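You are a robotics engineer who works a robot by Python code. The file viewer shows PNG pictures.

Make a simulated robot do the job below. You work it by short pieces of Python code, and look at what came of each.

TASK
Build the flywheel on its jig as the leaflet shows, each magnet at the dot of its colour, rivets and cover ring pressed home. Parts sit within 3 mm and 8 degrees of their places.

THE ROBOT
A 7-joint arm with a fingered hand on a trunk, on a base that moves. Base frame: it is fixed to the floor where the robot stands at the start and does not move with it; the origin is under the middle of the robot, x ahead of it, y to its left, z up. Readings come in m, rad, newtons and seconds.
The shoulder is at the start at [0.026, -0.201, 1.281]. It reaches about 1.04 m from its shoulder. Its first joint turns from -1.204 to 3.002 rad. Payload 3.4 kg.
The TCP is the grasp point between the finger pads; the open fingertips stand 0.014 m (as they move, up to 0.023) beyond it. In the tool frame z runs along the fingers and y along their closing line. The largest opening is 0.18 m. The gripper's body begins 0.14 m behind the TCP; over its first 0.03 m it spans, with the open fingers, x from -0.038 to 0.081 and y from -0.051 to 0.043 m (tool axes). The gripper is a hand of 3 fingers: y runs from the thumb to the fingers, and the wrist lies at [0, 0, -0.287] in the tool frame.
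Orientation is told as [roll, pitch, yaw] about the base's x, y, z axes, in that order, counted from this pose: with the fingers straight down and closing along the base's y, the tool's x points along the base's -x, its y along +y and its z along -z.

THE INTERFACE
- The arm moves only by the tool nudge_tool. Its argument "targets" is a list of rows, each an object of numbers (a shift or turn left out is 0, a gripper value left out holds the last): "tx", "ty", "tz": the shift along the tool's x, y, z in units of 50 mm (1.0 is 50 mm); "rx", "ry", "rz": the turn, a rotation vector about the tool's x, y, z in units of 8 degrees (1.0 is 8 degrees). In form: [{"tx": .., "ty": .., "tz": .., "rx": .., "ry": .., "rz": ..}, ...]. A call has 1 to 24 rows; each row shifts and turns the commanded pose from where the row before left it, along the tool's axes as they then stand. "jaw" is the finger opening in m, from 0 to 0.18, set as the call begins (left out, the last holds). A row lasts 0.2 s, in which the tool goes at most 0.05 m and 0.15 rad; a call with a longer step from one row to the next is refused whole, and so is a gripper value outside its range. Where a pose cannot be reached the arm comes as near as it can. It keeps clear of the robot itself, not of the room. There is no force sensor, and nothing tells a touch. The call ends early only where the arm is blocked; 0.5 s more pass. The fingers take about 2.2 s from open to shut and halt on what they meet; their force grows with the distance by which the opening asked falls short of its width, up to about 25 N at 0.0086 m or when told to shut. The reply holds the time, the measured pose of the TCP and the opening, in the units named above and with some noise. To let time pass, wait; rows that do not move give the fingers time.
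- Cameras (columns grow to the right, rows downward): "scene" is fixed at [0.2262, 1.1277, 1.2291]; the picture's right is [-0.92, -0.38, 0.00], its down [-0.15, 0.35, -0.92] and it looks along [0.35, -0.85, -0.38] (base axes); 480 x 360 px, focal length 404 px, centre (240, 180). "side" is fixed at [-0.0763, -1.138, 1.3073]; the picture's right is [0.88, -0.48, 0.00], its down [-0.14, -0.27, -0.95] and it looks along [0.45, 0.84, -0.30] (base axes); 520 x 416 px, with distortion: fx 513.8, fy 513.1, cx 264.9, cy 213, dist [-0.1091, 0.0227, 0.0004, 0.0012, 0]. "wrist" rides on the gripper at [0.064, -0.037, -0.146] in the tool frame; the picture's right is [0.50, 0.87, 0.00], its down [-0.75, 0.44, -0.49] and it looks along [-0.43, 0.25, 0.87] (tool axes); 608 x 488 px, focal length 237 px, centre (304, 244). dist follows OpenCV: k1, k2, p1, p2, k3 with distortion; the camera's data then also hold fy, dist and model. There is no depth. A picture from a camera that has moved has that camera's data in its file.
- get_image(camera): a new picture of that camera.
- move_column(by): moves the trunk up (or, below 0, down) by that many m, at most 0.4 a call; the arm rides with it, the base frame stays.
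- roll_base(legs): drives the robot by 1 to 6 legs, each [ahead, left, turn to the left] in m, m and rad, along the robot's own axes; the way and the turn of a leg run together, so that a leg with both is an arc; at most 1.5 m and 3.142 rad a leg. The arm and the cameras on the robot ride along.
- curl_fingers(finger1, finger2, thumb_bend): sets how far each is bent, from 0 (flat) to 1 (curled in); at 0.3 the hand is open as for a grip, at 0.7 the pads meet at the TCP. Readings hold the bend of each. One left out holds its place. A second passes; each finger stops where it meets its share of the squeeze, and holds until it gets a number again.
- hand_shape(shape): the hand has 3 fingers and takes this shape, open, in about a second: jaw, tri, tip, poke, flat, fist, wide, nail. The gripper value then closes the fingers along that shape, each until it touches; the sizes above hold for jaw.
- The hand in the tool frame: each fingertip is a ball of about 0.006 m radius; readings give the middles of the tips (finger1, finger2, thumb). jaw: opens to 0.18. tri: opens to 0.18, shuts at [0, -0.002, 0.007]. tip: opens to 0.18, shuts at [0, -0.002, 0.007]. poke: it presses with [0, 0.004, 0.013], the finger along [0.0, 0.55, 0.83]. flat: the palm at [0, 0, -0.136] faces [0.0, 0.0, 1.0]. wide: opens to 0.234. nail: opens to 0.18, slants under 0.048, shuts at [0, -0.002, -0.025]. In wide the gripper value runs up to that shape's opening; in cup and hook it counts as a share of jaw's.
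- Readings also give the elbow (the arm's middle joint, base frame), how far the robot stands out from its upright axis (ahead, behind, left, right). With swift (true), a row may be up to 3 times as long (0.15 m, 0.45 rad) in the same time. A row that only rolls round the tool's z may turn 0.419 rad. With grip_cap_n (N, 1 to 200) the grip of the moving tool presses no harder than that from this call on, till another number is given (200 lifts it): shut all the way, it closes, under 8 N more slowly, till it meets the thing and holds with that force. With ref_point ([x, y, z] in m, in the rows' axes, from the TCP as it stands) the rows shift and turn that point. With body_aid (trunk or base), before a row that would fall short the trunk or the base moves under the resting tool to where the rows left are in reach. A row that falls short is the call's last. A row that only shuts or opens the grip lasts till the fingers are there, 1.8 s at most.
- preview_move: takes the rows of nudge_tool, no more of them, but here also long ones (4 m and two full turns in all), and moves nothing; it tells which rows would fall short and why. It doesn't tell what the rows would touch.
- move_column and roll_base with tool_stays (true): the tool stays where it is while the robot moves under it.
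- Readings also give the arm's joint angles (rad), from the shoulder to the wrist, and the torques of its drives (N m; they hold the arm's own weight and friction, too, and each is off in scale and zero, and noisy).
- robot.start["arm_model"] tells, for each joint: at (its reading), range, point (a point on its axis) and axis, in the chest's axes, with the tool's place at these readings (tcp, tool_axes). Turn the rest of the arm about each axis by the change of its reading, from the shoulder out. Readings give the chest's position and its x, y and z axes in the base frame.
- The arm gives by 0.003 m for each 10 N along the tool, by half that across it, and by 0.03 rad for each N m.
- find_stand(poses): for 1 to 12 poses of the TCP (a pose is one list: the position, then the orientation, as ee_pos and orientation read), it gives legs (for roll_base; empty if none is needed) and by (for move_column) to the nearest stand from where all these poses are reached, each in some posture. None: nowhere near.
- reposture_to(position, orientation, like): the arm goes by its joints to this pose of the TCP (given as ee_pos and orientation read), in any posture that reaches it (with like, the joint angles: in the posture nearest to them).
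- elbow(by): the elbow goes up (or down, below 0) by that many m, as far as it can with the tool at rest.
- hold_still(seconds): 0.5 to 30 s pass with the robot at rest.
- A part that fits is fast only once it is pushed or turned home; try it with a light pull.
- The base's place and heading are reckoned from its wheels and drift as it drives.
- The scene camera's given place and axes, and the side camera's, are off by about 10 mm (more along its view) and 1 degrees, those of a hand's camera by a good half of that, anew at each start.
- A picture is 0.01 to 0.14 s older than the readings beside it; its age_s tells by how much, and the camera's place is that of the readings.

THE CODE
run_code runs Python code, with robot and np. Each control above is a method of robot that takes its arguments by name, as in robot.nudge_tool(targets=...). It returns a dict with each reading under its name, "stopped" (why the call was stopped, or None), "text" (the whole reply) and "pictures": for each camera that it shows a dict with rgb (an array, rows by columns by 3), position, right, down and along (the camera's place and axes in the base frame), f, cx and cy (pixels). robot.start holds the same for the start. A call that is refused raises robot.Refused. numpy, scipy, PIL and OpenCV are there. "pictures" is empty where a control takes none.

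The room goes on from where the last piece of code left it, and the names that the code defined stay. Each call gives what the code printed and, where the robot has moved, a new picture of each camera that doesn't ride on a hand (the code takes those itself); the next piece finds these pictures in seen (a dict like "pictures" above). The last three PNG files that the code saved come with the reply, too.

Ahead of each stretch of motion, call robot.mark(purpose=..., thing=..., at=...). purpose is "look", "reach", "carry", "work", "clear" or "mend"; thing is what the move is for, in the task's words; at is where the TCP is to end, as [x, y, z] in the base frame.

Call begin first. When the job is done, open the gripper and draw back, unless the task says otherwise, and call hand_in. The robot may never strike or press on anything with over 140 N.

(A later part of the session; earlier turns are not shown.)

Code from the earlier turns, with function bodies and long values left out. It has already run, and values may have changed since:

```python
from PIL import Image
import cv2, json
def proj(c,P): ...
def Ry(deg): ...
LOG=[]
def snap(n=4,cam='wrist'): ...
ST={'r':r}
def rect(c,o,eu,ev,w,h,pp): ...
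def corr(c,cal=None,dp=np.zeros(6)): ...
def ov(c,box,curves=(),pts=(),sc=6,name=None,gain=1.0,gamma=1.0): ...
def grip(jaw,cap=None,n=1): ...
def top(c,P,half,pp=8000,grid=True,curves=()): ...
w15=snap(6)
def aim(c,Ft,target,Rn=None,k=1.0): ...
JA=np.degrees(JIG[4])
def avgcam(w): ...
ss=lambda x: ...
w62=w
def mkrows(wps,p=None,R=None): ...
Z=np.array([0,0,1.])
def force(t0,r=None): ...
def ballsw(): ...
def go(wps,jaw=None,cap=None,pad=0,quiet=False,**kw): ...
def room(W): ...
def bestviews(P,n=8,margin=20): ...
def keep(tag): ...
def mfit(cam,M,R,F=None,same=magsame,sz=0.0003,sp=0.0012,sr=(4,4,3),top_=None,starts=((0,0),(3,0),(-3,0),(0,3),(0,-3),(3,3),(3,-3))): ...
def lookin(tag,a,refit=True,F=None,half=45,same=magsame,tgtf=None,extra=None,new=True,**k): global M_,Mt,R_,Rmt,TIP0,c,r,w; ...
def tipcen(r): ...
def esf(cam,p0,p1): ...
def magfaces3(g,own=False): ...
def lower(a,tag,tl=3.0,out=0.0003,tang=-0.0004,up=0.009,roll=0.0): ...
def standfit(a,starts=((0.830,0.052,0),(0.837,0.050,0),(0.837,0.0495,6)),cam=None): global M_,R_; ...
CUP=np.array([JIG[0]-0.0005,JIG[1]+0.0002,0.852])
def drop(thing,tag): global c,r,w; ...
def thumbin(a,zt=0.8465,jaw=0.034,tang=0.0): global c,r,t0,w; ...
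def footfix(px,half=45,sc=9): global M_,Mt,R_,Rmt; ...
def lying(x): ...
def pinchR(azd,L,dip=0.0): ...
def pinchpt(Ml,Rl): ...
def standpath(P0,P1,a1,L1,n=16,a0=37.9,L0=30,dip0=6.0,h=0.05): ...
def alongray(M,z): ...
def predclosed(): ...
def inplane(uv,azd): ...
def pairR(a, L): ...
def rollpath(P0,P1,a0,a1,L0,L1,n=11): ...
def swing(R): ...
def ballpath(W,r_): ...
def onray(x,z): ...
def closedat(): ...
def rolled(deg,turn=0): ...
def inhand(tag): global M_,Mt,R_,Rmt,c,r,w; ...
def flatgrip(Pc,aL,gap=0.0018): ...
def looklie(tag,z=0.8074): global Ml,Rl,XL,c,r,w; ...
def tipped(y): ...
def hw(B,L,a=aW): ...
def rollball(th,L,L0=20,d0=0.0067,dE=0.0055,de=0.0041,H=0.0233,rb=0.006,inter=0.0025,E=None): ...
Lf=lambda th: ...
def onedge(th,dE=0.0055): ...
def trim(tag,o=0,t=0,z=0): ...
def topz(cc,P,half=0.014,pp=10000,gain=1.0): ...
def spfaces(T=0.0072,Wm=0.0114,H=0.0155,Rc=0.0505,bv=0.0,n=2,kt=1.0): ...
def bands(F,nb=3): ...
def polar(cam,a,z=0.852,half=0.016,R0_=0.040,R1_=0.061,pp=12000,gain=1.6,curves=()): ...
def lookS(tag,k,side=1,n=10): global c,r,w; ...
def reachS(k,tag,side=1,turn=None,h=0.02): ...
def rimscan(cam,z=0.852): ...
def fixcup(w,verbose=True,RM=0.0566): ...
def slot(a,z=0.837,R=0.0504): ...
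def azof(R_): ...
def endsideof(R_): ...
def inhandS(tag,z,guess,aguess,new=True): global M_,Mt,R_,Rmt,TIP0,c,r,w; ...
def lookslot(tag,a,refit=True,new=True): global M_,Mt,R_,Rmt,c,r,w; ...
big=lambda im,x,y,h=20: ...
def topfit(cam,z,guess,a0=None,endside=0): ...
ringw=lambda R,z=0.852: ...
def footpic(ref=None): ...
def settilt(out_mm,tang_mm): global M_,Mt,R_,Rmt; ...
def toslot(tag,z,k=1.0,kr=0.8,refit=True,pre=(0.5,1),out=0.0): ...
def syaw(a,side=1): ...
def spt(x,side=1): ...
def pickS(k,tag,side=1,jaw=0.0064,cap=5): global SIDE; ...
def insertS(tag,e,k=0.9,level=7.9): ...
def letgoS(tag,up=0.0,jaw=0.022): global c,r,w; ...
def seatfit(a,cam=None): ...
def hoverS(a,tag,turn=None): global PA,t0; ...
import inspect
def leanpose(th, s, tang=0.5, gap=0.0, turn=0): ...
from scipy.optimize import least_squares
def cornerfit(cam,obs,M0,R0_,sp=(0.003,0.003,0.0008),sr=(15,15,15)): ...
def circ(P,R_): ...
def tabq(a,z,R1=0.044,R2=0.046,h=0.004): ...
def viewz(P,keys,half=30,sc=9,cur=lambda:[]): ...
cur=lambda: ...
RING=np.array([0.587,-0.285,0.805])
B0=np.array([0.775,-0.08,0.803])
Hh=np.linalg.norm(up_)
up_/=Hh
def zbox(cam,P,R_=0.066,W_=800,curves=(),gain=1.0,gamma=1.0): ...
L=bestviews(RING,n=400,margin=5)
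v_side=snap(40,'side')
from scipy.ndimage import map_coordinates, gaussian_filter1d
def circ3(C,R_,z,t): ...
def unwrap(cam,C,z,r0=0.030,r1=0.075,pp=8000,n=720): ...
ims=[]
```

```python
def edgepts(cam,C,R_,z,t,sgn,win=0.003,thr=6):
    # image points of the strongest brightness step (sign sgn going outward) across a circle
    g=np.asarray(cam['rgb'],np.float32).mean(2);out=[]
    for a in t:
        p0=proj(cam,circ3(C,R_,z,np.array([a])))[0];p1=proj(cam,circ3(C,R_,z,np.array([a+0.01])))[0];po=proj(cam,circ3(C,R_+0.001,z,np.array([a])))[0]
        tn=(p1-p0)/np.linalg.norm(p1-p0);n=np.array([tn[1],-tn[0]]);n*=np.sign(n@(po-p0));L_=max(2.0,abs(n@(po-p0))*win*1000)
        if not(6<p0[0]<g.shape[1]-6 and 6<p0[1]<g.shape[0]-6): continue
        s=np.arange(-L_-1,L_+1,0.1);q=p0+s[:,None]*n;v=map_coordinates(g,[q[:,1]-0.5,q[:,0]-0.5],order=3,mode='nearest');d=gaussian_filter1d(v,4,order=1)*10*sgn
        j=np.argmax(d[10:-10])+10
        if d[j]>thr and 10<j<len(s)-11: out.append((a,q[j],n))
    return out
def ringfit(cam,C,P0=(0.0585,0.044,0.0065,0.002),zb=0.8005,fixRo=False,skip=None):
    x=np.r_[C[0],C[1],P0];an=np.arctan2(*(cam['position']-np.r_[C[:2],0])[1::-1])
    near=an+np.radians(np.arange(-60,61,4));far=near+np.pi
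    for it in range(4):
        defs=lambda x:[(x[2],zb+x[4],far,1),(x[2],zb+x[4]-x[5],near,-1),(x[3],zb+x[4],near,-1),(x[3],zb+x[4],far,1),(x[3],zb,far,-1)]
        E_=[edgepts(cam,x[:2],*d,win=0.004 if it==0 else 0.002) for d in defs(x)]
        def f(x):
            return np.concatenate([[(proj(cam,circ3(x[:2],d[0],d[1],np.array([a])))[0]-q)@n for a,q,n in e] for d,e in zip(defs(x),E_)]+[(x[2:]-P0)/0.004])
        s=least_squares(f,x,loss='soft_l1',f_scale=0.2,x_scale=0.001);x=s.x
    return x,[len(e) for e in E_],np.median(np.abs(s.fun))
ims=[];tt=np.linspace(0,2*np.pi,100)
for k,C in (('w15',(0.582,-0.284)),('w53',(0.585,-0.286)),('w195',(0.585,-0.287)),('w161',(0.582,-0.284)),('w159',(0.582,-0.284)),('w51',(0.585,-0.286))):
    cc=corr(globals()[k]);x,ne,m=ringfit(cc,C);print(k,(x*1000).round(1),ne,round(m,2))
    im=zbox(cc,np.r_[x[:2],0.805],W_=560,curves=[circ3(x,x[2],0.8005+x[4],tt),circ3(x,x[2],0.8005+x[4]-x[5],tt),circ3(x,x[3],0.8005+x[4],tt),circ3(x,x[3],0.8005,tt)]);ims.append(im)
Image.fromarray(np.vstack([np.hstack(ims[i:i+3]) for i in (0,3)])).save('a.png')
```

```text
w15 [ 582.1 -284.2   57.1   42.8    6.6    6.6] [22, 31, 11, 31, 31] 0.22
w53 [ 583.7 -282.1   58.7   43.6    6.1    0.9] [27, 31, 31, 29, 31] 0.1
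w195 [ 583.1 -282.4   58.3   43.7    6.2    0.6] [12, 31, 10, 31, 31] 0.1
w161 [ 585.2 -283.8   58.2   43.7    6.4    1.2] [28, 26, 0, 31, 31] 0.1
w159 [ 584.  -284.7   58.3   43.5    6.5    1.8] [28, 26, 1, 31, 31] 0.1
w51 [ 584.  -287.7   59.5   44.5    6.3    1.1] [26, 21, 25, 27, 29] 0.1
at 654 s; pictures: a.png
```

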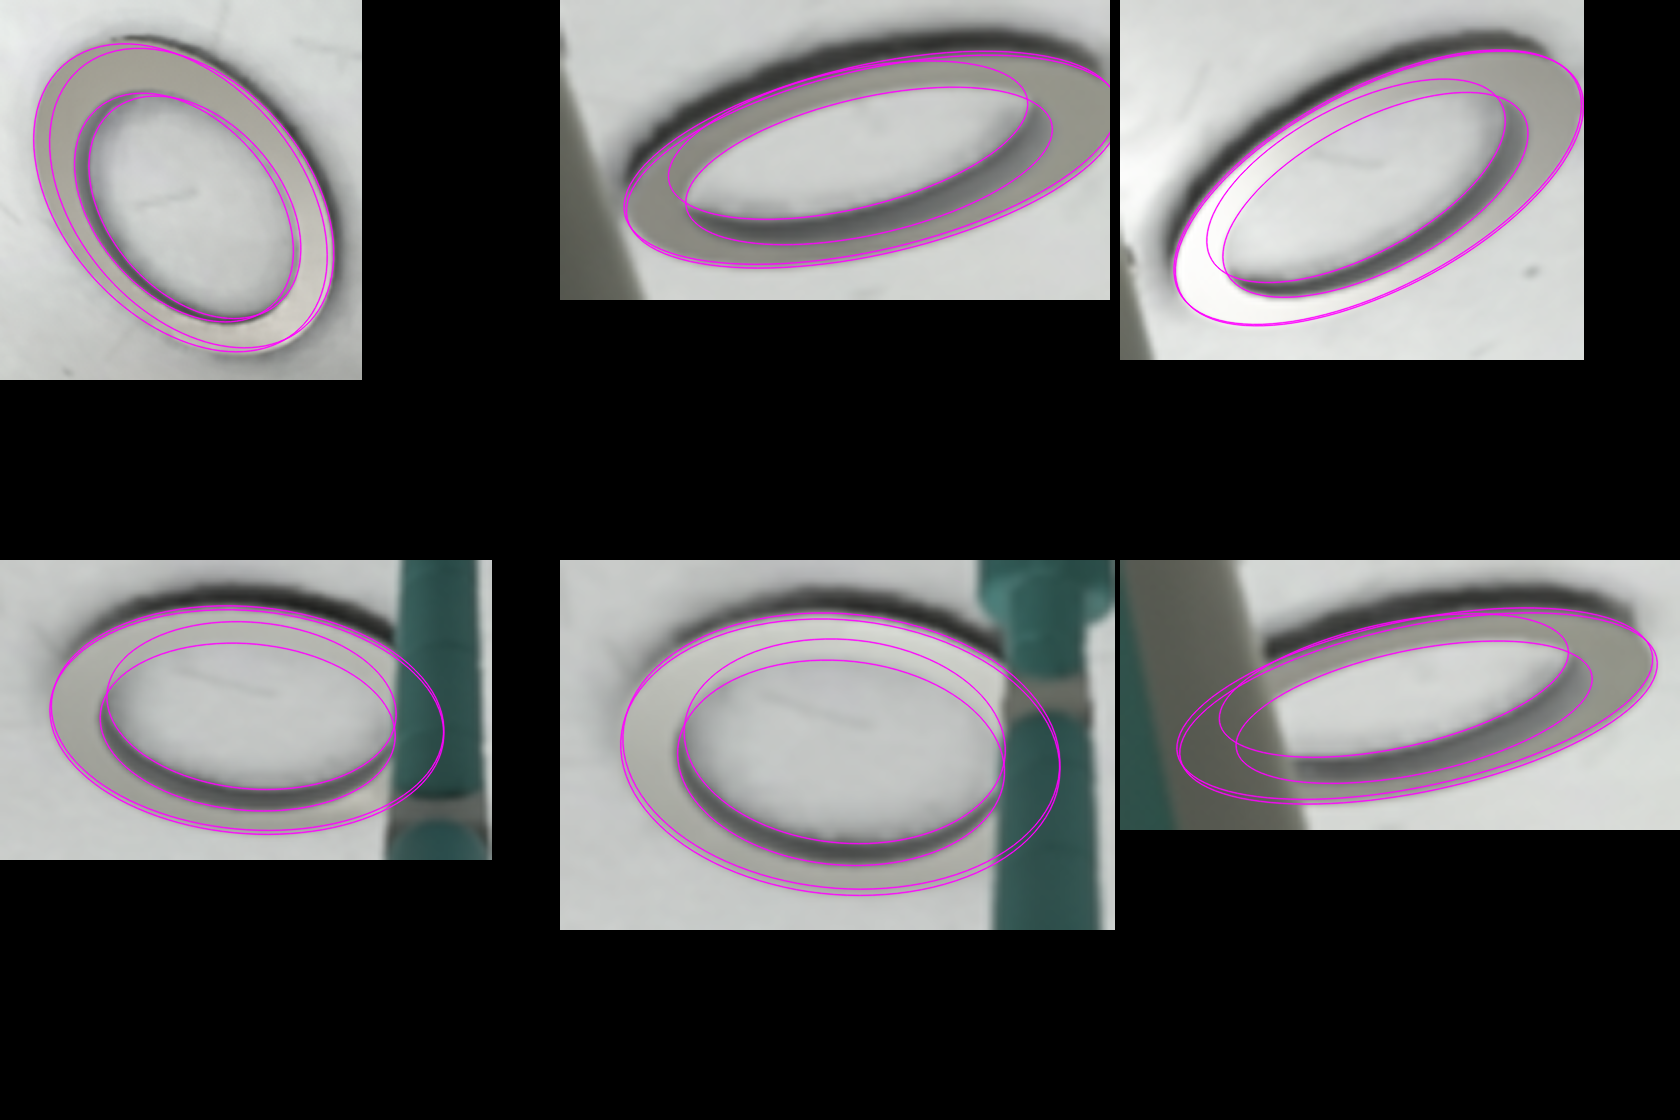

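```python
def sideprof(cam,x,a0,da=20):
    # brightness down the outer wall (near side), against the height on a cylinder of radius Ro
    g=np.asarray(cam['rgb'],np.float32).mean(2);zs=np.arange(0.012,-0.008,-0.00025);t=a0+np.radians(np.arange(-da,da+1,1))
    return zs,np.array([np.mean(map_coordinates(g,(proj(cam,circ3(x,x[2],0.8005+z,t))-0.5).T[::-1],order=3)) for z in zs])
for k,C in (('w15',(0.582,-0.284)),('w53',(0.585,-0.286)),('w195',(0.585,-0.287)),('w161',(0.582,-0.284)),('w159',(0.582,-0.284))):
    cc=corr(globals()[k]);x,ne,m=ringfit(cc,C)
    if k=='w15': x[2]=0.0578;x[:2]=(0.5828,-0.2848)
    an=np.arctan2(*(cc['position']-np.r_[x[:2],0])[1::-1]);zs,v=sideprof(cc,x,an);print(k,v[::4].round().astype(int))
print((zs[::4]*1000).round())
# panel 8
Pl=B0+np.array([0,0.33,0])+up_*0.05
L=bestviews(Pl,n=30,margin=50);print(L)
ims=[]
for d,k,u,v in L[:24:3]:
    cc=corr(globals()[k]);im=np.ascontiguousarray(rect(cc,B0+np.array([0,0.39,0])+up_*0.10,np.array([0,-1,0]),-up_,0.12,0.10,3500));cv2.putText(im,k,(5,20),0,0.7,(255,0,0),2);ims.append(im)
Image.fromarray(np.vstack([np.hstack(ims[:4]),np.hstack(ims[4:8])])).save('a.png')
```

```text
w15 [184 185 185 185 186 184 177 162 140 115  93  81  78  81  86  91  96 102 109 116]
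w53 [188 157 141 142 144 137 117  87  61  57  65  89 125 153 171 183 193 200 203 205]
w195 [218 219 219 221 221 204 158 102  65  55  62  80 108 137 160 175 186 195 203 208]
w161 [180 180 180 182 181 170 139  97  60  42  45  54  69  94 124 150 166 175 181 185]
w159 [204 205 207 209 210 202 181 145 102  68  53  54  62  74  90 112 136 156 170 178]
[12. 11. 10.  9.  8.  7.  6.  5.  4.  3.  2.  1. -0. -1. -2. -3. -4. -5. -6. -7.]
[(0.202, 'w189', 540, 347), (0.202, 'w190', 540, 347), (0.207, 'w43', 516, 402), (0.218, 'w188', 522, 333), (0.221, 'w20', 50, 332), (0.246, 'w23', 90, 324), (0.253, 'w246', 335, 437), (0.253, 'w247', 335, 437), (0.253, 'w248', 335, 437), (0.256, 'w203', 482, 315), (0.256, 'w204', 482, 315), (0.257, 'w202', 484, 313), (0.259, 'w201', 486, 307), (0.266, 'w42', 393, 418), (0.27, 'w18', 132, 391), (0.271, 'w245', 336, 417), (0.271, 'w276', 104, 362), (0.271, 'w277', 103, 362), (0.274, 'w274', 101, 351), (0.278, 'w275', 109, 354), (0.285, 'w36', 320, 428), (0.288, 'w17', 143, 373), (0.297, 'w41', 305, 410), (0.299, 'w25', 238, 437), (0.299, 'w27', 237, 437), (0.301, 'w19', 148, 350), (0.302, 'w16', 152, 360), (0.304, 'w37', 322, 401), (0.308, 'w24', 237, 429), (0.308, 'w30', 239, 428)]
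at 654 s; pictures: a.png
```

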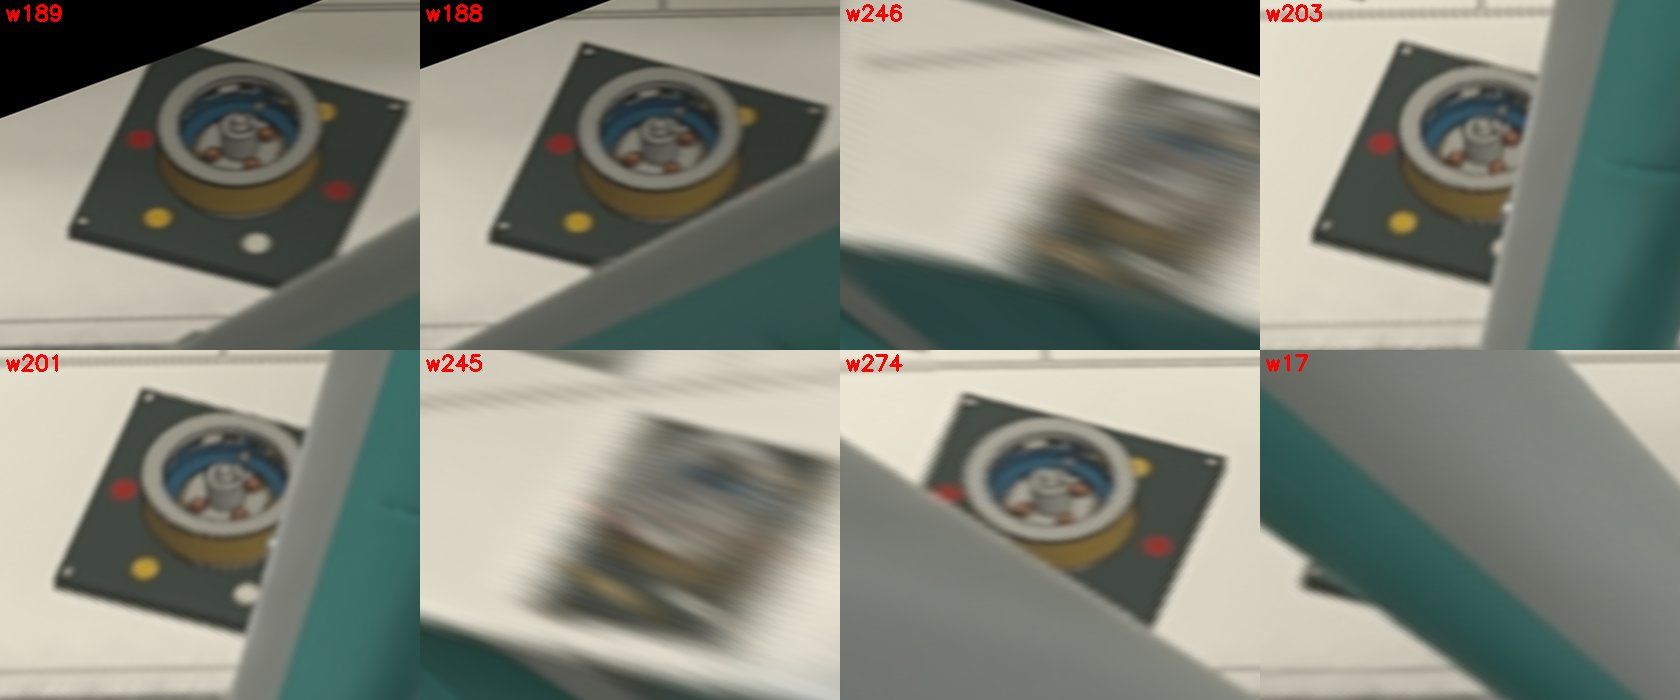

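```python
print(LOG[0].keys())
last=None
for i,l in enumerate(LOG):
    T=np.array(l['fingertips']);rr=np.linalg.norm(T[:,:2],axis=1)
    if rr.mean()>0.04: print(i,round(l.get('time',0),1),np.round(l['ee_pos'],4),(rr*1000).round(1),(T[:,2]*1000).round(1),[round(l[k],4) for k in l if 'open' in k or 'width' in k])
```

```text
dict_keys(['stopped', 'text', 'clock', 'ee_pos', 'orientation', 'gripper_width', 'shape', 'bend', 'fingertips', 'joint angles', 'joint torques', 'elbow', "joints allow a turn about the tool's z of", 'trunk travel left (down, up)', 'robot x, y, heading', 'stands out', 'chest position', 'chest axes'])
0 0 [0.7519 0.0195 0.9653] [96.3 96.4 95.5] [6.7 6.3 6.5] [0.1801]
1 0 [ 0.5706 -0.0718  0.9304] [96.3 96.4 95.5] [6.7 6.3 6.5] [0.1801]
2 0 [ 0.5679 -0.0994  0.8343] [75.5 75.1 74.6] [7.8 8.3 7.7] [0.1415]
3 0 [ 0.5676 -0.0995  0.8243] [76.5 75.8 75.4] [8.2 8.2 6.9] [0.1401]
4 0 [ 0.5679 -0.0996  0.8244] [61.5 60.2 60.9] [6.8 7.4 6.5] [0.1077]
5 0 [ 0.566  -0.0853  0.8953] [61.5 61.  59.4] [6.8 6.2 6.6] [0.1077]
6 0 [0.5557 0.1146 0.8921] [61.5 59.7 61.3] [6.8 7.1 6. ] [0.108]
7 0 [0.5566 0.1134 0.8605] [62.  60.5 61.3] [7.2 6.  6. ] [0.1079]
8 0 [0.5555 0.1134 0.849 ] [62.  60.5 60.1] [7.2 6.  6.9] [0.1079]
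9 0 [0.5554 0.1138 0.8449] [72.7 71.4 72.8] [8.2 7.  7.3] [0.1307]
10 0 [0.5571 0.0901 0.9159] [72.7 71.4 72.8] [8.2 7.  7.3] [0.1307]
20 0 [0.5562 0.1252 0.8968] [24.3 89.2 24.9] [7.1 4.6 7.9] [0.0273]
21 0 [0.5557 0.332  0.8527] [ 24.3 118.5  24.9] [ 7.1 -2.1  7.9] [0.0273]
22 0 [0.5557 0.332  0.8525] [ 24.3 135.8  24.9] [  7.1 -14.    7.9] [0.0273]
23 0 [0.5577 0.3312 0.8279] [ 24.3 135.5  24.9] [  7.1 -12.9   7.9] [0.0273]
24 0 [0.5578 0.3311 0.8283] [ 13.1 135.5   9.8] [  9.2 -12.9   7.7] [0.0055]
25 0 [0.5578 0.3093 0.8731] [ 13.2 135.5   8.2] [  9.2 -12.9   7.3] [0.0042]
26 0 [0.546  0.0945 0.8653] [ 13.2 135.5   8.2] [  9.2 -12.9   7.3] [0.0039]
27 0 [0.5475 0.0951 0.8553] [ 13.2 135.5   8.2] [  9.2 -12.9   7.3] [0.0039]
28 0 [0.5471 0.0941 0.8516] [ 14.4 135.5   7.1] [  9.4 -12.9   5.5] [0.0039]
29 0 [0.547  0.0948 0.8557] [ 14.4 135.5   7.1] [  9.4 -12.9   5.5] [0.0039]
30 0 [0.5476 0.0952 0.8561] [ 14.4 135.5   7.1] [  9.4 -12.9   5.5] [0.0039]
31 0 [0.5457 0.0942 0.8511] [ 14.4 135.5   7.1] [  9.4 -12.9   5.5] [0.0039]
32 0 [0.5462 0.0936 0.8483] [ 14.4 135.5   7.1] [  9.4 -12.9   5.5] [0.0039]
33 0 [0.5462 0.0934 0.8483] [ 20.  135.5  19. ] [  8.2 -12.9   7.3] [0.0185]
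34 0 [0.5481 0.4673 0.8436] [ 20.  135.5  20.5] [  8.2 -12.9   7. ] [0.0193]
35 0 [0.5481 0.4706 0.827 ] [ 20.  135.5  20.5] [  8.2 -12.9   7. ] [0.0193]
36 0 [0.5495 0.4691 0.8276] [ 20.  135.5  20.5] [  8.2 -12.9   7. ] [0.0193]
37 0 [0.5495 0.469  0.8277] [ 11.6 135.5  10.3] [  7.7 -12.9   7.4] [0.0047]
38 0 [0.5519 0.4183 0.8898] [ 11.2 135.5  10.3] [  8.3 -12.9   7.4] [0.0046]
39 0 [0.5709 0.0996 0.857 ] [ 10.9 135.5  10.3] [  6.3 -12.9   7.4] [0.0033]
40 0 [0.5699 0.0994 0.8961] [ 10.9 135.5  10.3] [  6.3 -12.9   7.4] [0.0033]
74 0 [0.744  0.568  0.8229] [100.2  14.1  15.8] [1.5 6.8 6.3] [0.0947]
75 0 [0.7436 0.5667 0.8173] [118.3  15.9  15.5] [-4.6  6.5  7.3] [0.112]
76 0 [0.7447 0.568  0.8164] [128.1  14.1  15. ] [-9.3  6.9  6.3] [0.1224]
77 0 [0.7448 0.5681 0.8161] [136.2  10.9  12. ] [-12.6   7.1   6.5] [0.1292]
78 0 [0.7447 0.5698 0.8244] [136.2  11.9  14.3] [-12.6   6.7   7.5] [0.1293]
79 0 [0.7447 0.5699 0.8243] [136.2  11.8  14.3] [-12.6   7.6   7.5] [0.1294]
80 0 [0.5769 0.1343 0.8557] [136.2   7.9  11.6] [-12.6   6.5   7.1] [0.1278]
89 0 [ 0.5622 -0.0779  0.8254] [135.1  17.4  18.7] [-13.9   7.3   7.2] [0.1317]
90 0 [ 0.5623 -0.0778  0.8262] [135.1  15.8  12.9] [-13.9   7.4   6.2] [0.1287]
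91 0 [ 0.5623 -0.0779  0.8169] [136.   13.5  12.9] [-12.9   7.6   6.2] [0.1294]
92 0 [ 0.5626 -0.0782  0.8165] [136.   12.4   9.8] [-12.9   7.7   8.3] [0.1274]
93 0 [ 0.5628 -0.0779  0.8161] [136.   11.7   9.6] [-12.9   8.6   7.9] [0.1275]
94 0 [ 0.5629 -0.0769  0.8265] [136.    8.    8.3] [-12.9   6.    7.2] [0.1267]
223 0 [ 0.7865 -0.1966  0.8628] [66.  66.4 66.8] [7.3 7.8 7.1] [0.1193]
224 0 [ 0.7901 -0.1984  0.8278] [57.8 57.8 58.4] [7.4 8.3 7. ] [0.1035]
225 0 [ 0.7893 -0.1991  0.8257] [57.8 57.8 58.4] [7.4 8.3 7. ] [0.1034]
226 0 [ 0.7892 -0.1991  0.8256] [50.2 51.3 50.8] [7.1 7.9 7. ] [0.0875]
227 0 [0.5545 0.1148 0.8849] [50.2 51.3 50.8] [7.1 7.9 7. ] [0.0874]
228 0 [0.5554 0.1113 0.8792] [51.1 51.3 50.8] [6.8 7.9 7. ] [0.0874]
229 0 [0.5557 0.1132 0.877 ] [51.1 51.3 50.8] [6.8 7.9 7. ] [0.0874]
230 0 [0.5565 0.1144 0.8731] [50.1 51.3 50.8] [6.  7.9 7. ] [0.0874]
231 0 [0.5558 0.1136 0.8683] [50.1 51.3 50.8] [6.  7.9 7. ] [0.0874]
232 0 [0.5559 0.1135 0.8684] [55.3 55.8 55.8] [6.9 6.9 7.1] [0.0976]
282 0 [0.3966 0.4352 0.8317] [46.2 45.5 45.7] [6.9 6.4 7.3] [0.0796]
283 0 [0.3938 0.4343 0.8108] [46.2 45.5 45.7] [6.9 6.4 7.3] [0.0796]
284 0 [0.3915 0.4334 0.8099] [46.2 45.5 45.7] [6.9 6.4 7.3] [0.0796]
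287 0 [0.3925 0.44   0.8459] [40.3 40.  39.7] [7.  8.4 6.4] [0.0674]
288 0 [0.3822 0.4463 0.8254] [40.3 40.  39.7] [7.  8.4 6.4] [0.0674]
289 0 [0.382  0.445  0.8048] [40.3 40.  39.7] [7.  8.4 6.4] [0.0674]
290 0 [0.3826 0.4458 0.8077] [40.3 40.  39.7] [7.  8.4 6.4] [0.0674]
291 0 [0.3809 0.4451 0.8071] [40.3 40.  39.7] [7.  8.4 6.4] [0.0674]
at 654 s; pictures: none, as the robot has not moved
```

```python
RING=np.array([0.5838,-0.2838,0.8005])
pA=ST['p'].copy();Rn=Ry(60)
robot.mark(purpose='clear',thing='spacer',at=list(pA+Z*0.028))
go([(pA+Z*0.008,None),(pA+Z*0.028+np.array([0.001,-0.004,0]),None)],quiet=True)
w=snap(12);r=ST['r'];c=fixcup(w,False);keep(285)
Image.fromarray(np.hstack([polar(c,JA+60*k,z=0.8533,half=0.0125,gain=1.2) for k in range(6)])).save('b.png')
tgt=RING+Z*(0.007+0.026);P0=ST['p'].copy();W=[]
for s in np.linspace(0,1,15)[1:]:
    p=P0+(tgt-P0)*ss(min(1,s/0.95));p[2]=P0[2]+0.004*np.sin(min(1,s/0.3)*np.pi/2)-(P0[2]+0.004-tgt[2])*ss(np.clip((s-0.55)/0.45,0,1));W.append((p,Rn))
bp=ballpath(W,0.072);d=np.linalg.norm(bp[...,:2]-CUP[:2],axis=2);print('lowest ball near the cup',bp[...,2][d<0.08].min(),'near jig',bp[...,2][d<0.16].min(),len(mkrows(W)[0]),room(W))
robot.mark(purpose='reach',thing='cover ring',at=list(RING+Z*0.0135))
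go(W,jaw=0.130,cap=12)
w=snap(16);r=ST['r'];c=avgcam(w);keep(286);print(r['fingertips'])
Image.fromarray(np.asarray(w['rgb']).astype(np.uint8)).resize((1216,976),Image.BICUBIC).save('a.png')
```

```text
lowest ball near the cup 0.8898638182901273 near jig 0.8898638182901273 18 leaf 0.310 low 0.973
t 659.5 pos [ 0.5822 -0.2831  0.8328] err mm [-1.6  0.7 -0.7] rot err deg [ 0.09  0.15 -0.18] w 0.1292 q [ 1.65  2.35 -1.96  1.52 -1.6   1.22  0.41] stopped None
[[0.0609, 0.0365, 0.0067], [-0.0621, 0.0357, 0.0067], [0.0002, -0.0703, 0.0073]]
at 660 s; pictures: scene, side, b.png, a.png
```

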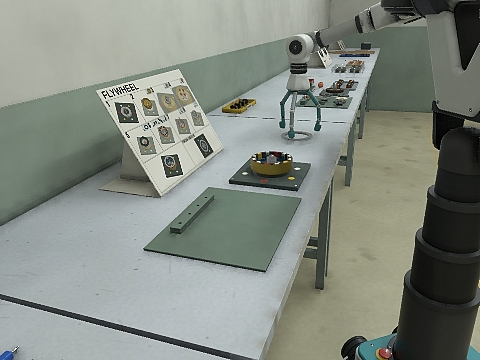

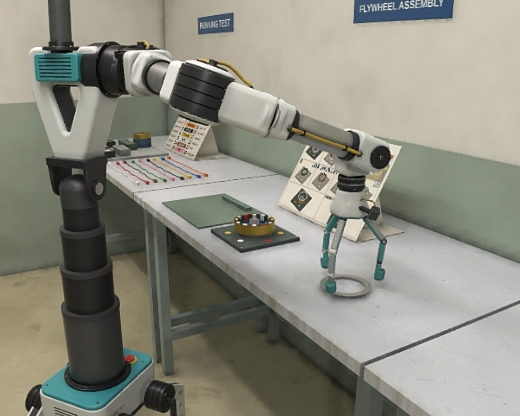

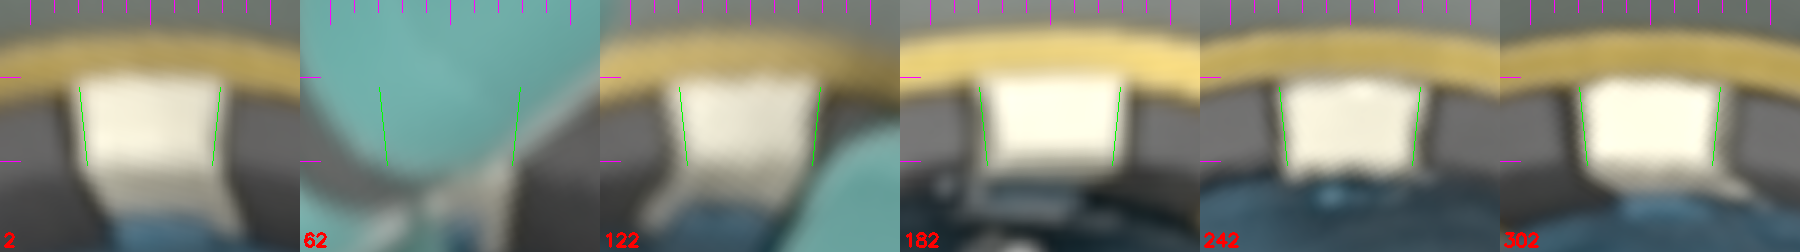

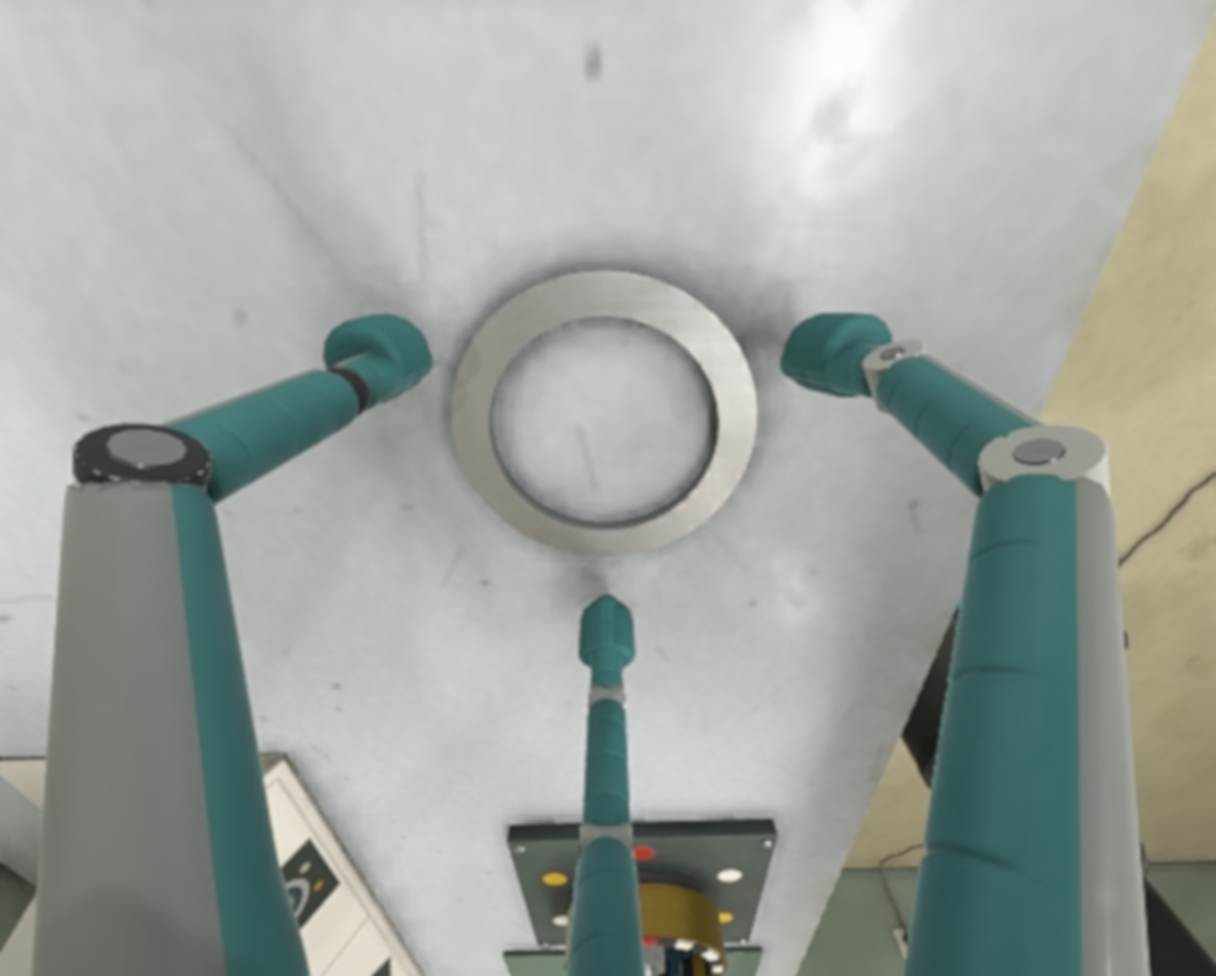

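```python
RO,RI,RH=0.0584,0.0438,0.0062
def circR(C,N,R_,t,dz=0):
    e1=np.cross([0,1,0],N);e1/=np.linalg.norm(e1);e2=np.cross(N,e1);return C+N*dz+R_*(np.cos(t)[:,None]*e1+np.sin(t)[:,None]*e2)
def teal(cam):
    g=np.asarray(cam['rgb'],np.float32);m=((g[...,1]-g[...,0]>12)&(g[...,1]>=g[...,2]-8)).astype(np.uint8);return cv2.dilate(m,np.ones((7,7),np.uint8))>0
def edgesc(cam,P,Pn,Po,win,thr,mask):
    g=np.asarray(cam['rgb'],np.float32);ch=[g.mean(2),(g[...,0]-g[...,2])*2.0];U=proj(cam,P);Tn=proj(cam,Pn)-U;O=proj(cam,Po)-U;out=[]
    for i,(p0,tn,o) in enumerate(zip(U,Tn,O)):
        if not(8<p0[0]<g.shape[1]-8 and 8<p0[1]<g.shape[0]-8) or mask[int(p0[1]),int(p0[0])]: continue
        n=np.array([tn[1],-tn[0]])/np.linalg.norm(tn);n*=np.sign(n@o);s=np.arange(-win-1,win+1,0.1);q=p0+s[:,None]*n
        d=np.sqrt(sum((gaussian_filter1d(map_coordinates(h,[q[:,1]-0.5,q[:,0]-0.5],order=1,mode='nearest'),6,order=1)*10)**2 for h in ch))
        j=np.argmax(d[10:-10])+10
        if d[j]>thr and 10<j<len(s)-11: out.append((i,q[j],n))
    return out
def ringpose(cam,C,free='xy',N=None,wins=(5,2.5,1.5,1.5),radii=False,thr=3):
    # C: centre of the top face
    t=np.radians(np.arange(0,360,3.));mask=teal(cam);N0=Z.copy() if N is None else N;y=np.zeros(7)
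    sig=np.array([1,1,1 if 'z' in free else 1e-6,1 if 't' in free else 1e-6,1 if 't' in free else 1e-6,1 if radii else 1e-6,1 if radii else 1e-6])
    def mod(y):
        n=N0+np.r_[y[3],y[4],0]*20;n/=np.linalg.norm(n);return C+y[:3],n,RO+y[5],RI+y[6]
    for win in wins:
        C_,n,ro,ri=mod(y);Es=[edgesc(cam,circR(C_,n,R_,t),circR(C_,n,R_,t+0.01),circR(C_,n,R_+0.001,t),win,thr,mask) for R_ in (ro,ri)]
        def f(y):
            C_,n,ro,ri=mod(y);res=[]
            for R_,e in zip((ro,ri),Es):
                U=proj(cam,circR(C_,n,R_,t));res+=[(U[i]-q)@m for i,q,m in e]
            return np.r_[res,y/sig]
        s=least_squares(f,y,loss='cauchy',f_scale=0.25,x_scale=0.001);y=s.x
    return mod(y)+([len(e) for e in Es],float(np.median(np.abs(s.fun))))
def ringcurves(C,N,ro=None,ri=None): return [circR(C,N,ro or RO,tt),circR(C,N,ri or RI,tt)]
o=ringpose(c,RING+Z*RH,radii=True);print(o)
o2=ringpose(c,RING+Z*RH,free='xyzt');print(o2)
print('balls rel',((ballsw()-o[0])*1000).round(1),np.linalg.norm((ballsw()-o[0])[:,:2],axis=1))
Image.fromarray(np.hstack([zbox(c,o[0],W_=800),zbox(c,o[0],W_=800,curves=ringcurves(*o[:4])+[circR(o[0],Z,o[3],tt,-RH)])])).save('a.png')
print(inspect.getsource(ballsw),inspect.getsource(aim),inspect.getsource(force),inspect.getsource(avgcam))
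```

```text
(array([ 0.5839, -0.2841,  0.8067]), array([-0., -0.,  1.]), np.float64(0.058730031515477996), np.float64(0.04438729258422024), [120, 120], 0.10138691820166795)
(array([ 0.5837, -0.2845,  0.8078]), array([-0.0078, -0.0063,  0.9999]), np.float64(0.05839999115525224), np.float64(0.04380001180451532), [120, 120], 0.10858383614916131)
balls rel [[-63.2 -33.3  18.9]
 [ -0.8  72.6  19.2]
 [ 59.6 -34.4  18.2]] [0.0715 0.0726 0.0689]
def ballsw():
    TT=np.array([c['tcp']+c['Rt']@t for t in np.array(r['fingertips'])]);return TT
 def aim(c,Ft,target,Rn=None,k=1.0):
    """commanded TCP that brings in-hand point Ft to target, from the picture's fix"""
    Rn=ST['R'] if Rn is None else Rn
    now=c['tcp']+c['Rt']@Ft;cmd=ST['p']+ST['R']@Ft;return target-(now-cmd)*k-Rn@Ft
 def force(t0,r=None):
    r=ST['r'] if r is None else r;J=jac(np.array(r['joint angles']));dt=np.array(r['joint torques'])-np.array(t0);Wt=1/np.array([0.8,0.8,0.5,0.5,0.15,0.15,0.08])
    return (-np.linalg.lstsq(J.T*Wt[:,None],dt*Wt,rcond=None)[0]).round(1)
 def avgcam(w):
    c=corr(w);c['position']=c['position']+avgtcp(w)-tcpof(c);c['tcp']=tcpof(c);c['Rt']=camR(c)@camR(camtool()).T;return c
at 660 s; pictures: a.png
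```

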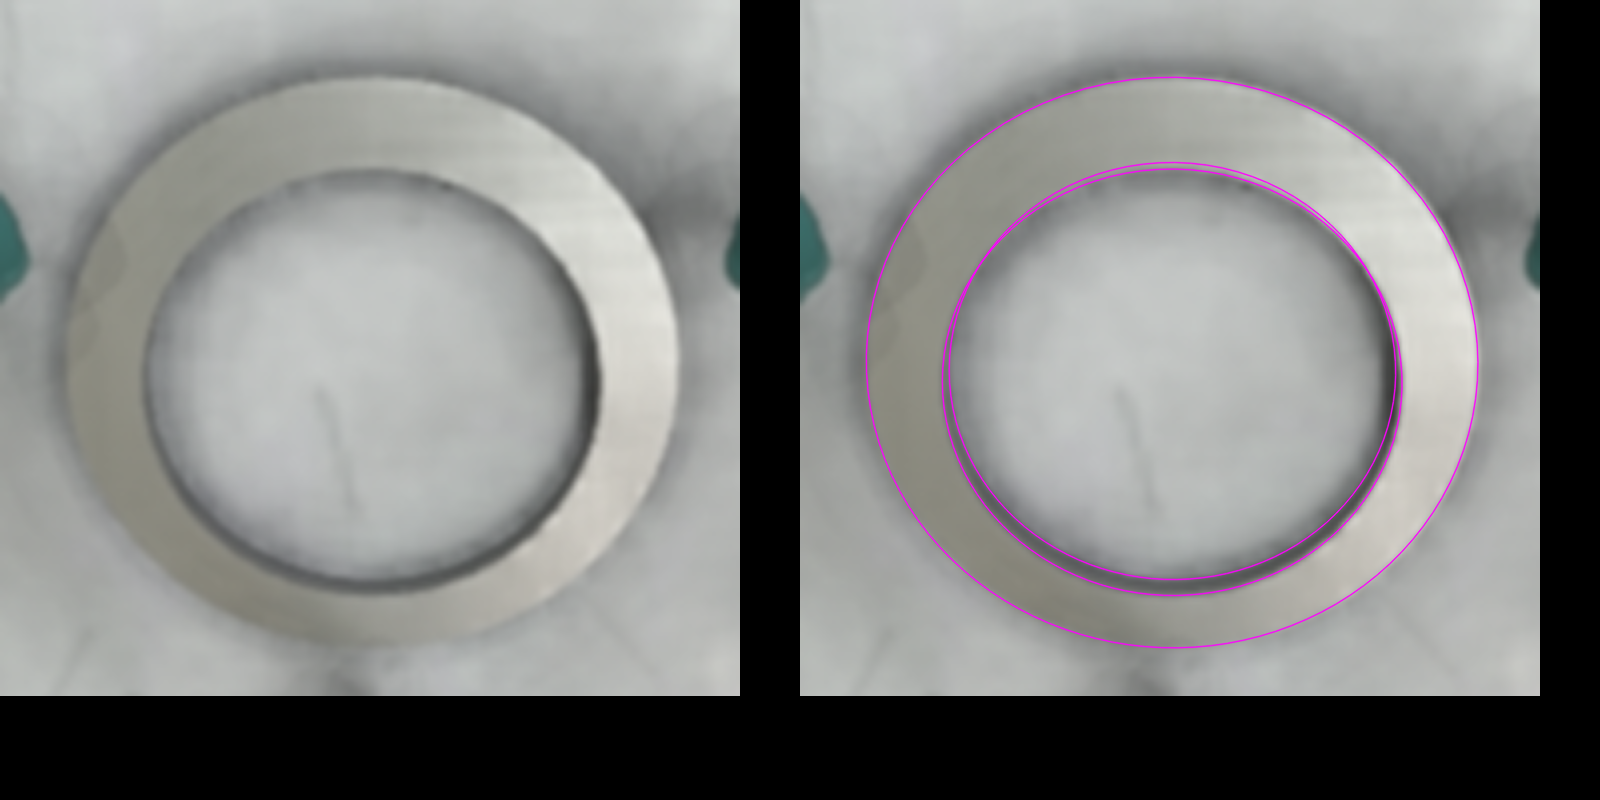

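```python
RO,RI=0.0587,0.0444
RC=o[0].copy();t0=ST['r']['joint torques'];pA=ST['p'].copy()
xy=RC[:2]+np.array([0.0005,-0.0002])
go([(np.r_[xy,0.822],None),(np.r_[xy,0.8155],None),(np.r_[xy,0.8125],None),(np.r_[xy,0.8108],None)],jaw=0.124,cap=12)
w=snap(16);r=ST['r'];c=avgcam(w);keep(287)
o=ringpose(c,RC);o2=ringpose(c,RC,free='xyzt');print(o,o2,sep='\n')
print('F',force(t0),r['fingertips'],'balls',((ballsw()-o[0])*1000).round(1),np.linalg.norm((ballsw()-o[0])[:,:2],axis=1))
Image.fromarray(zbox(c,o[0],R_=0.08,W_=1100,curves=ringcurves(*o[:4]))).save('a.png')
```

```text
t 660.9 pos [ 0.5828 -0.2834  0.8128] err mm [-1.6  0.9  2. ] rot err deg [ 0.14  0.25 -0.18] w 0.1223 q [ 1.68  2.32 -2.03  1.49 -1.6   1.17  0.4 ] stopped None
(array([ 0.5838, -0.2842,  0.8067]), array([0., 0., 1.]), np.float64(0.05869999279497961), np.float64(0.0443999921899194), [116, 120], 0.1019316893419885)
(array([ 0.5839, -0.2841,  0.8064]), array([ 0.0008, -0.0017,  1.    ]), np.float64(0.05870000197921993), np.float64(0.04439999738320364), [116, 120], 0.10009861001596558)
F [-0.6 -0.1  8.7] [[0.0581, 0.0345, 0.0069], [-0.059, 0.0339, 0.0072], [0.0007, -0.0692, 0.0072]] balls [[-59.2 -32.1  -0.8]
 [  0.2  68.8  -1.1]
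 [ 59.3 -34.6  -1.5]] [0.0673 0.0688 0.0687]
at 661 s; pictures: scene, side, a.png
```

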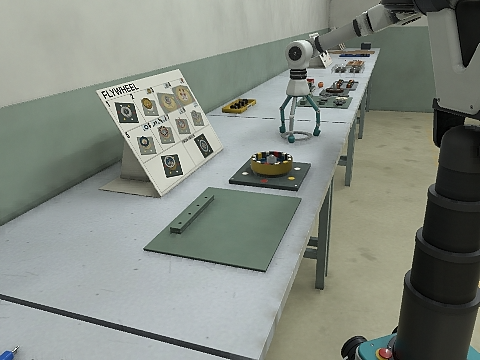

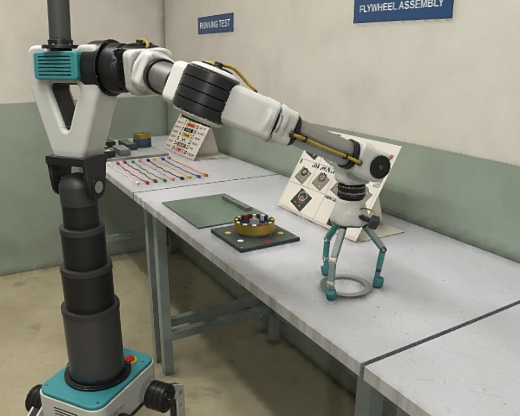

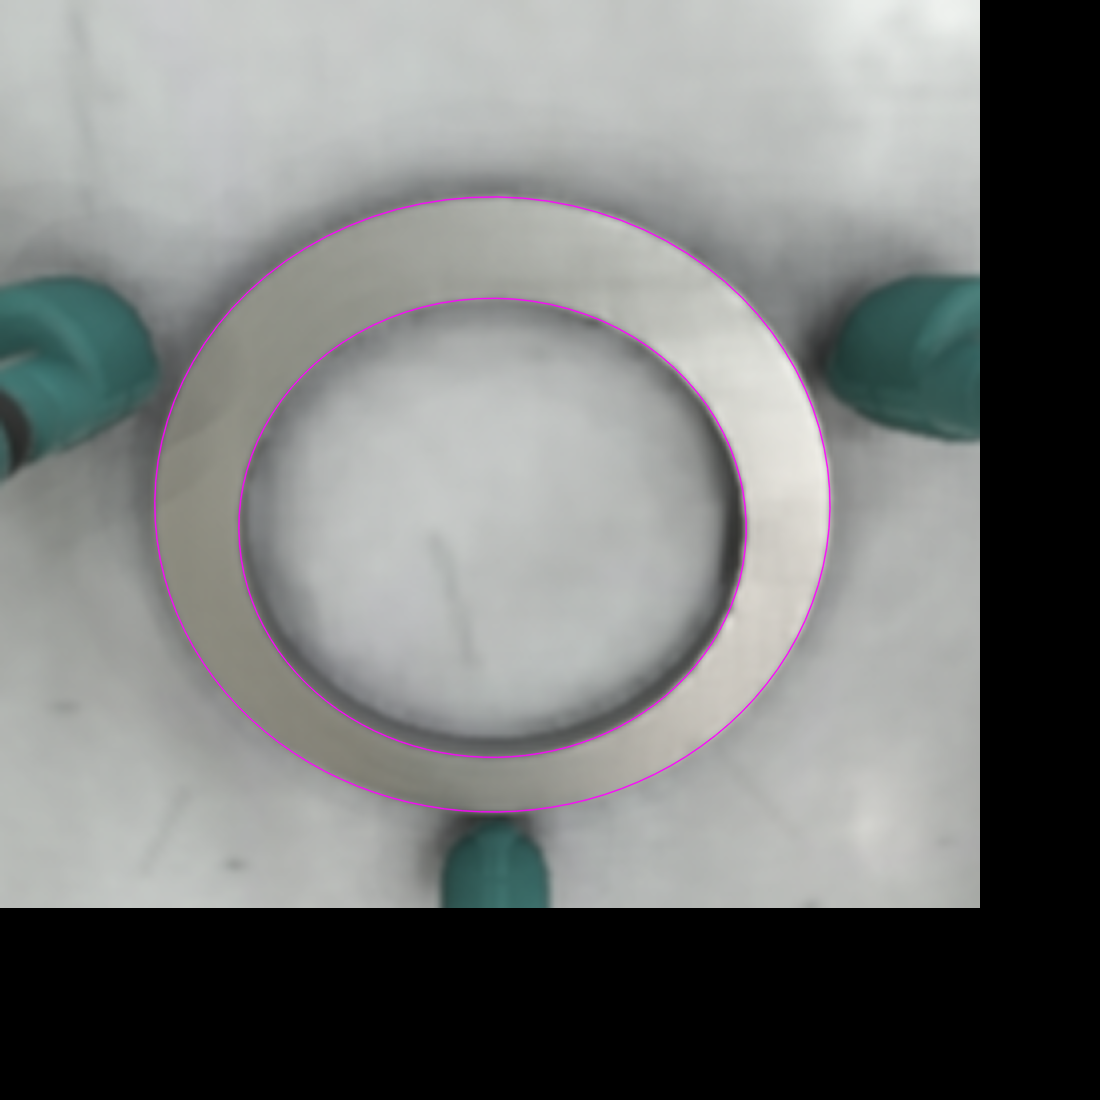

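```python
grip(0.100,12)
w=snap(16);r=ST['r'];c=avgcam(w);keep(288)
o2=ringpose(c,RC,free='xyzt');print(o2)
print('F',force(t0),'balls',((ballsw()-o2[0])*1000).round(1),np.linalg.norm((ballsw()-o2[0])[:,:2],axis=1))
Ct=c['Rt'].T@(o2[0]-c['tcp']);Nt=c['Rt'].T@o2[1];print('in hand',(Ct*1000).round(2),Nt.round(4))
Image.fromarray(zbox(c,o2[0],R_=0.08,W_=1100,curves=ringcurves(*o2[:4]))).save('a.png')
```

```text
t 661.7 pos [ 0.5827 -0.2835  0.813 ] err mm [-1.7  0.8  2.2] rot err deg [ 0.32  0.21 -0.13] w 0.1086 q [ 1.68  2.32 -2.03  1.48 -1.6   1.18  0.4 ] stopped None
tips [[0.0545, 0.0321, 0.007], [-0.0541, 0.0318, 0.0074], [-0.0002, -0.0597, 0.0065]] [0.45, 0.45, 0.47]
(array([ 0.5821, -0.283 ,  0.8063]), array([ 0.0012, -0.0036,  1.    ]), np.float64(0.058700000988274346), np.float64(0.044399998693411206), [100, 120], 0.09766547068379014)
F [-0.4  0.1  8.5] balls [[-53.6 -31.6  -0.3]
 [  1.2  62.1  -0.6]
 [ 53.2 -30.4  -0.2]] [0.0622 0.0622 0.0613]
in hand [0.24 1.59 6.58] [ 0.0011  0.0023 -1.0002]
at 662 s; pictures: scene, side, a.png
```

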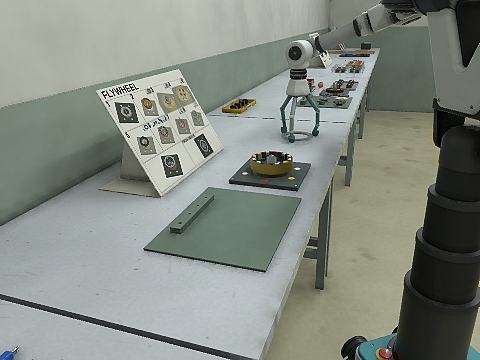

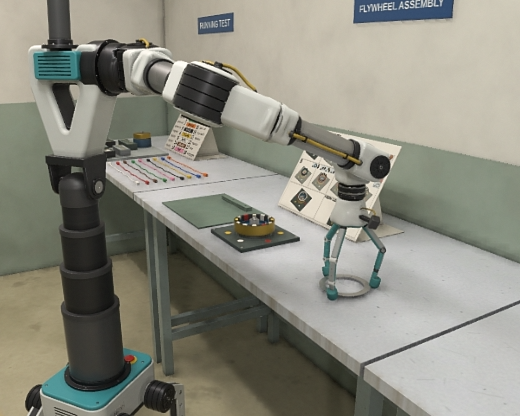

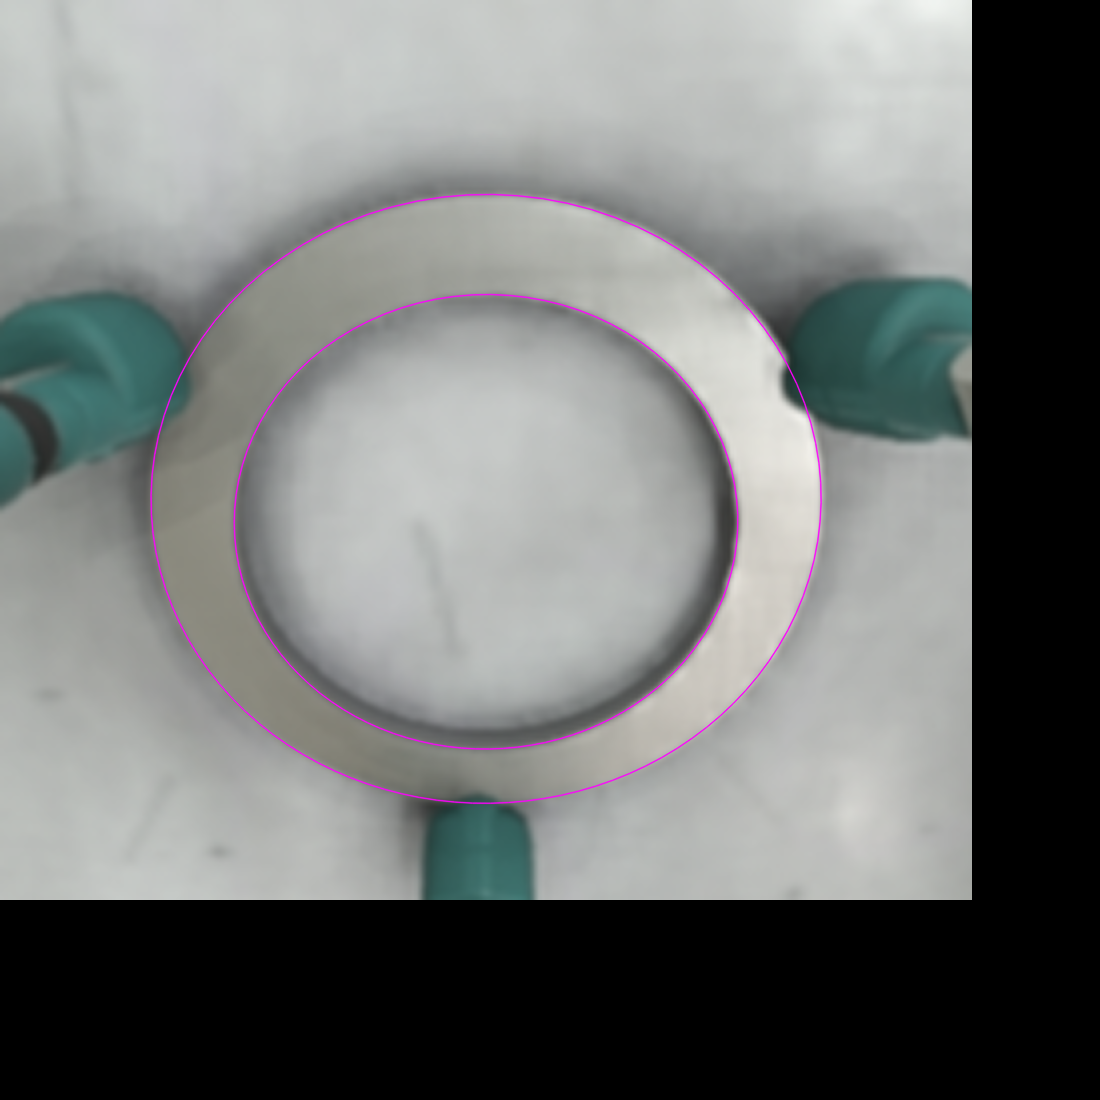

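```python
def ringhand(tag,cupfix=False,pic=True):
    global w,r,c,Ct,Nt,RCw,RNw
    w=snap(16);r=ST['r'];c=fixcup(w,False) if cupfix else avgcam(w);keep(tag)
    o=ringpose(c,c['tcp']+c['Rt']@Ct,free='xyzt',N=c['Rt']@Nt/np.linalg.norm(Nt),wins=(4,2,1.5,1.5));Cn=c['Rt'].T@(o[0]-c['tcp']);Nn=c['Rt'].T@o[1]
    print('in hand',(Cn*1000).round(2),'moved',((Cn-Ct)*1000).round(2),'tilt change deg',np.degrees(Nn-Nt)[:2].round(2),o[4:],'F',force(t0),r['fingertips'])
    Ct,Nt=Cn,Nn;RCw,RNw=o[:2];print('ring top',RCw.round(4),'tilt',np.degrees(RNw[:2]).round(2))
    if pic: Image.fromarray(zbox(c,o[0],R_=0.08,W_=1100,curves=ringcurves(*o[:4]))).save('a.png')
pA=ST['p'].copy()
robot.mark(purpose='carry',thing='cover ring',at=[CUP[0],CUP[1],0.866])
go([(pA+Z*0.003,None),(pA+Z*0.007,None),(pA+Z*0.013,None)])
ringhand(289)
```

```text
t 662.8 pos [ 0.5841 -0.2837  0.8225] err mm [-0.3  0.6 -1.3] rot err deg [ 0.11  0.07 -0.07] w 0.1048 q [ 1.66  2.33 -2.    1.5  -1.6   1.18  0.41] stopped None
in hand [-2.62  3.5   8.61] moved [-2.86  1.9   2.03] tilt change deg [-3.07  1.83] ([98, 120], 0.10144336369383704) F [ 0.4  0.5 -1.3] [[0.0523, 0.0317, 0.0073], [-0.0497, 0.0291, 0.0078], [-0.0002, -0.0596, 0.0073]]
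ring top [ 0.5824 -0.2791  0.8129] tilt [-0.08  3.41]
at 663 s; pictures: scene, side, a.png
```

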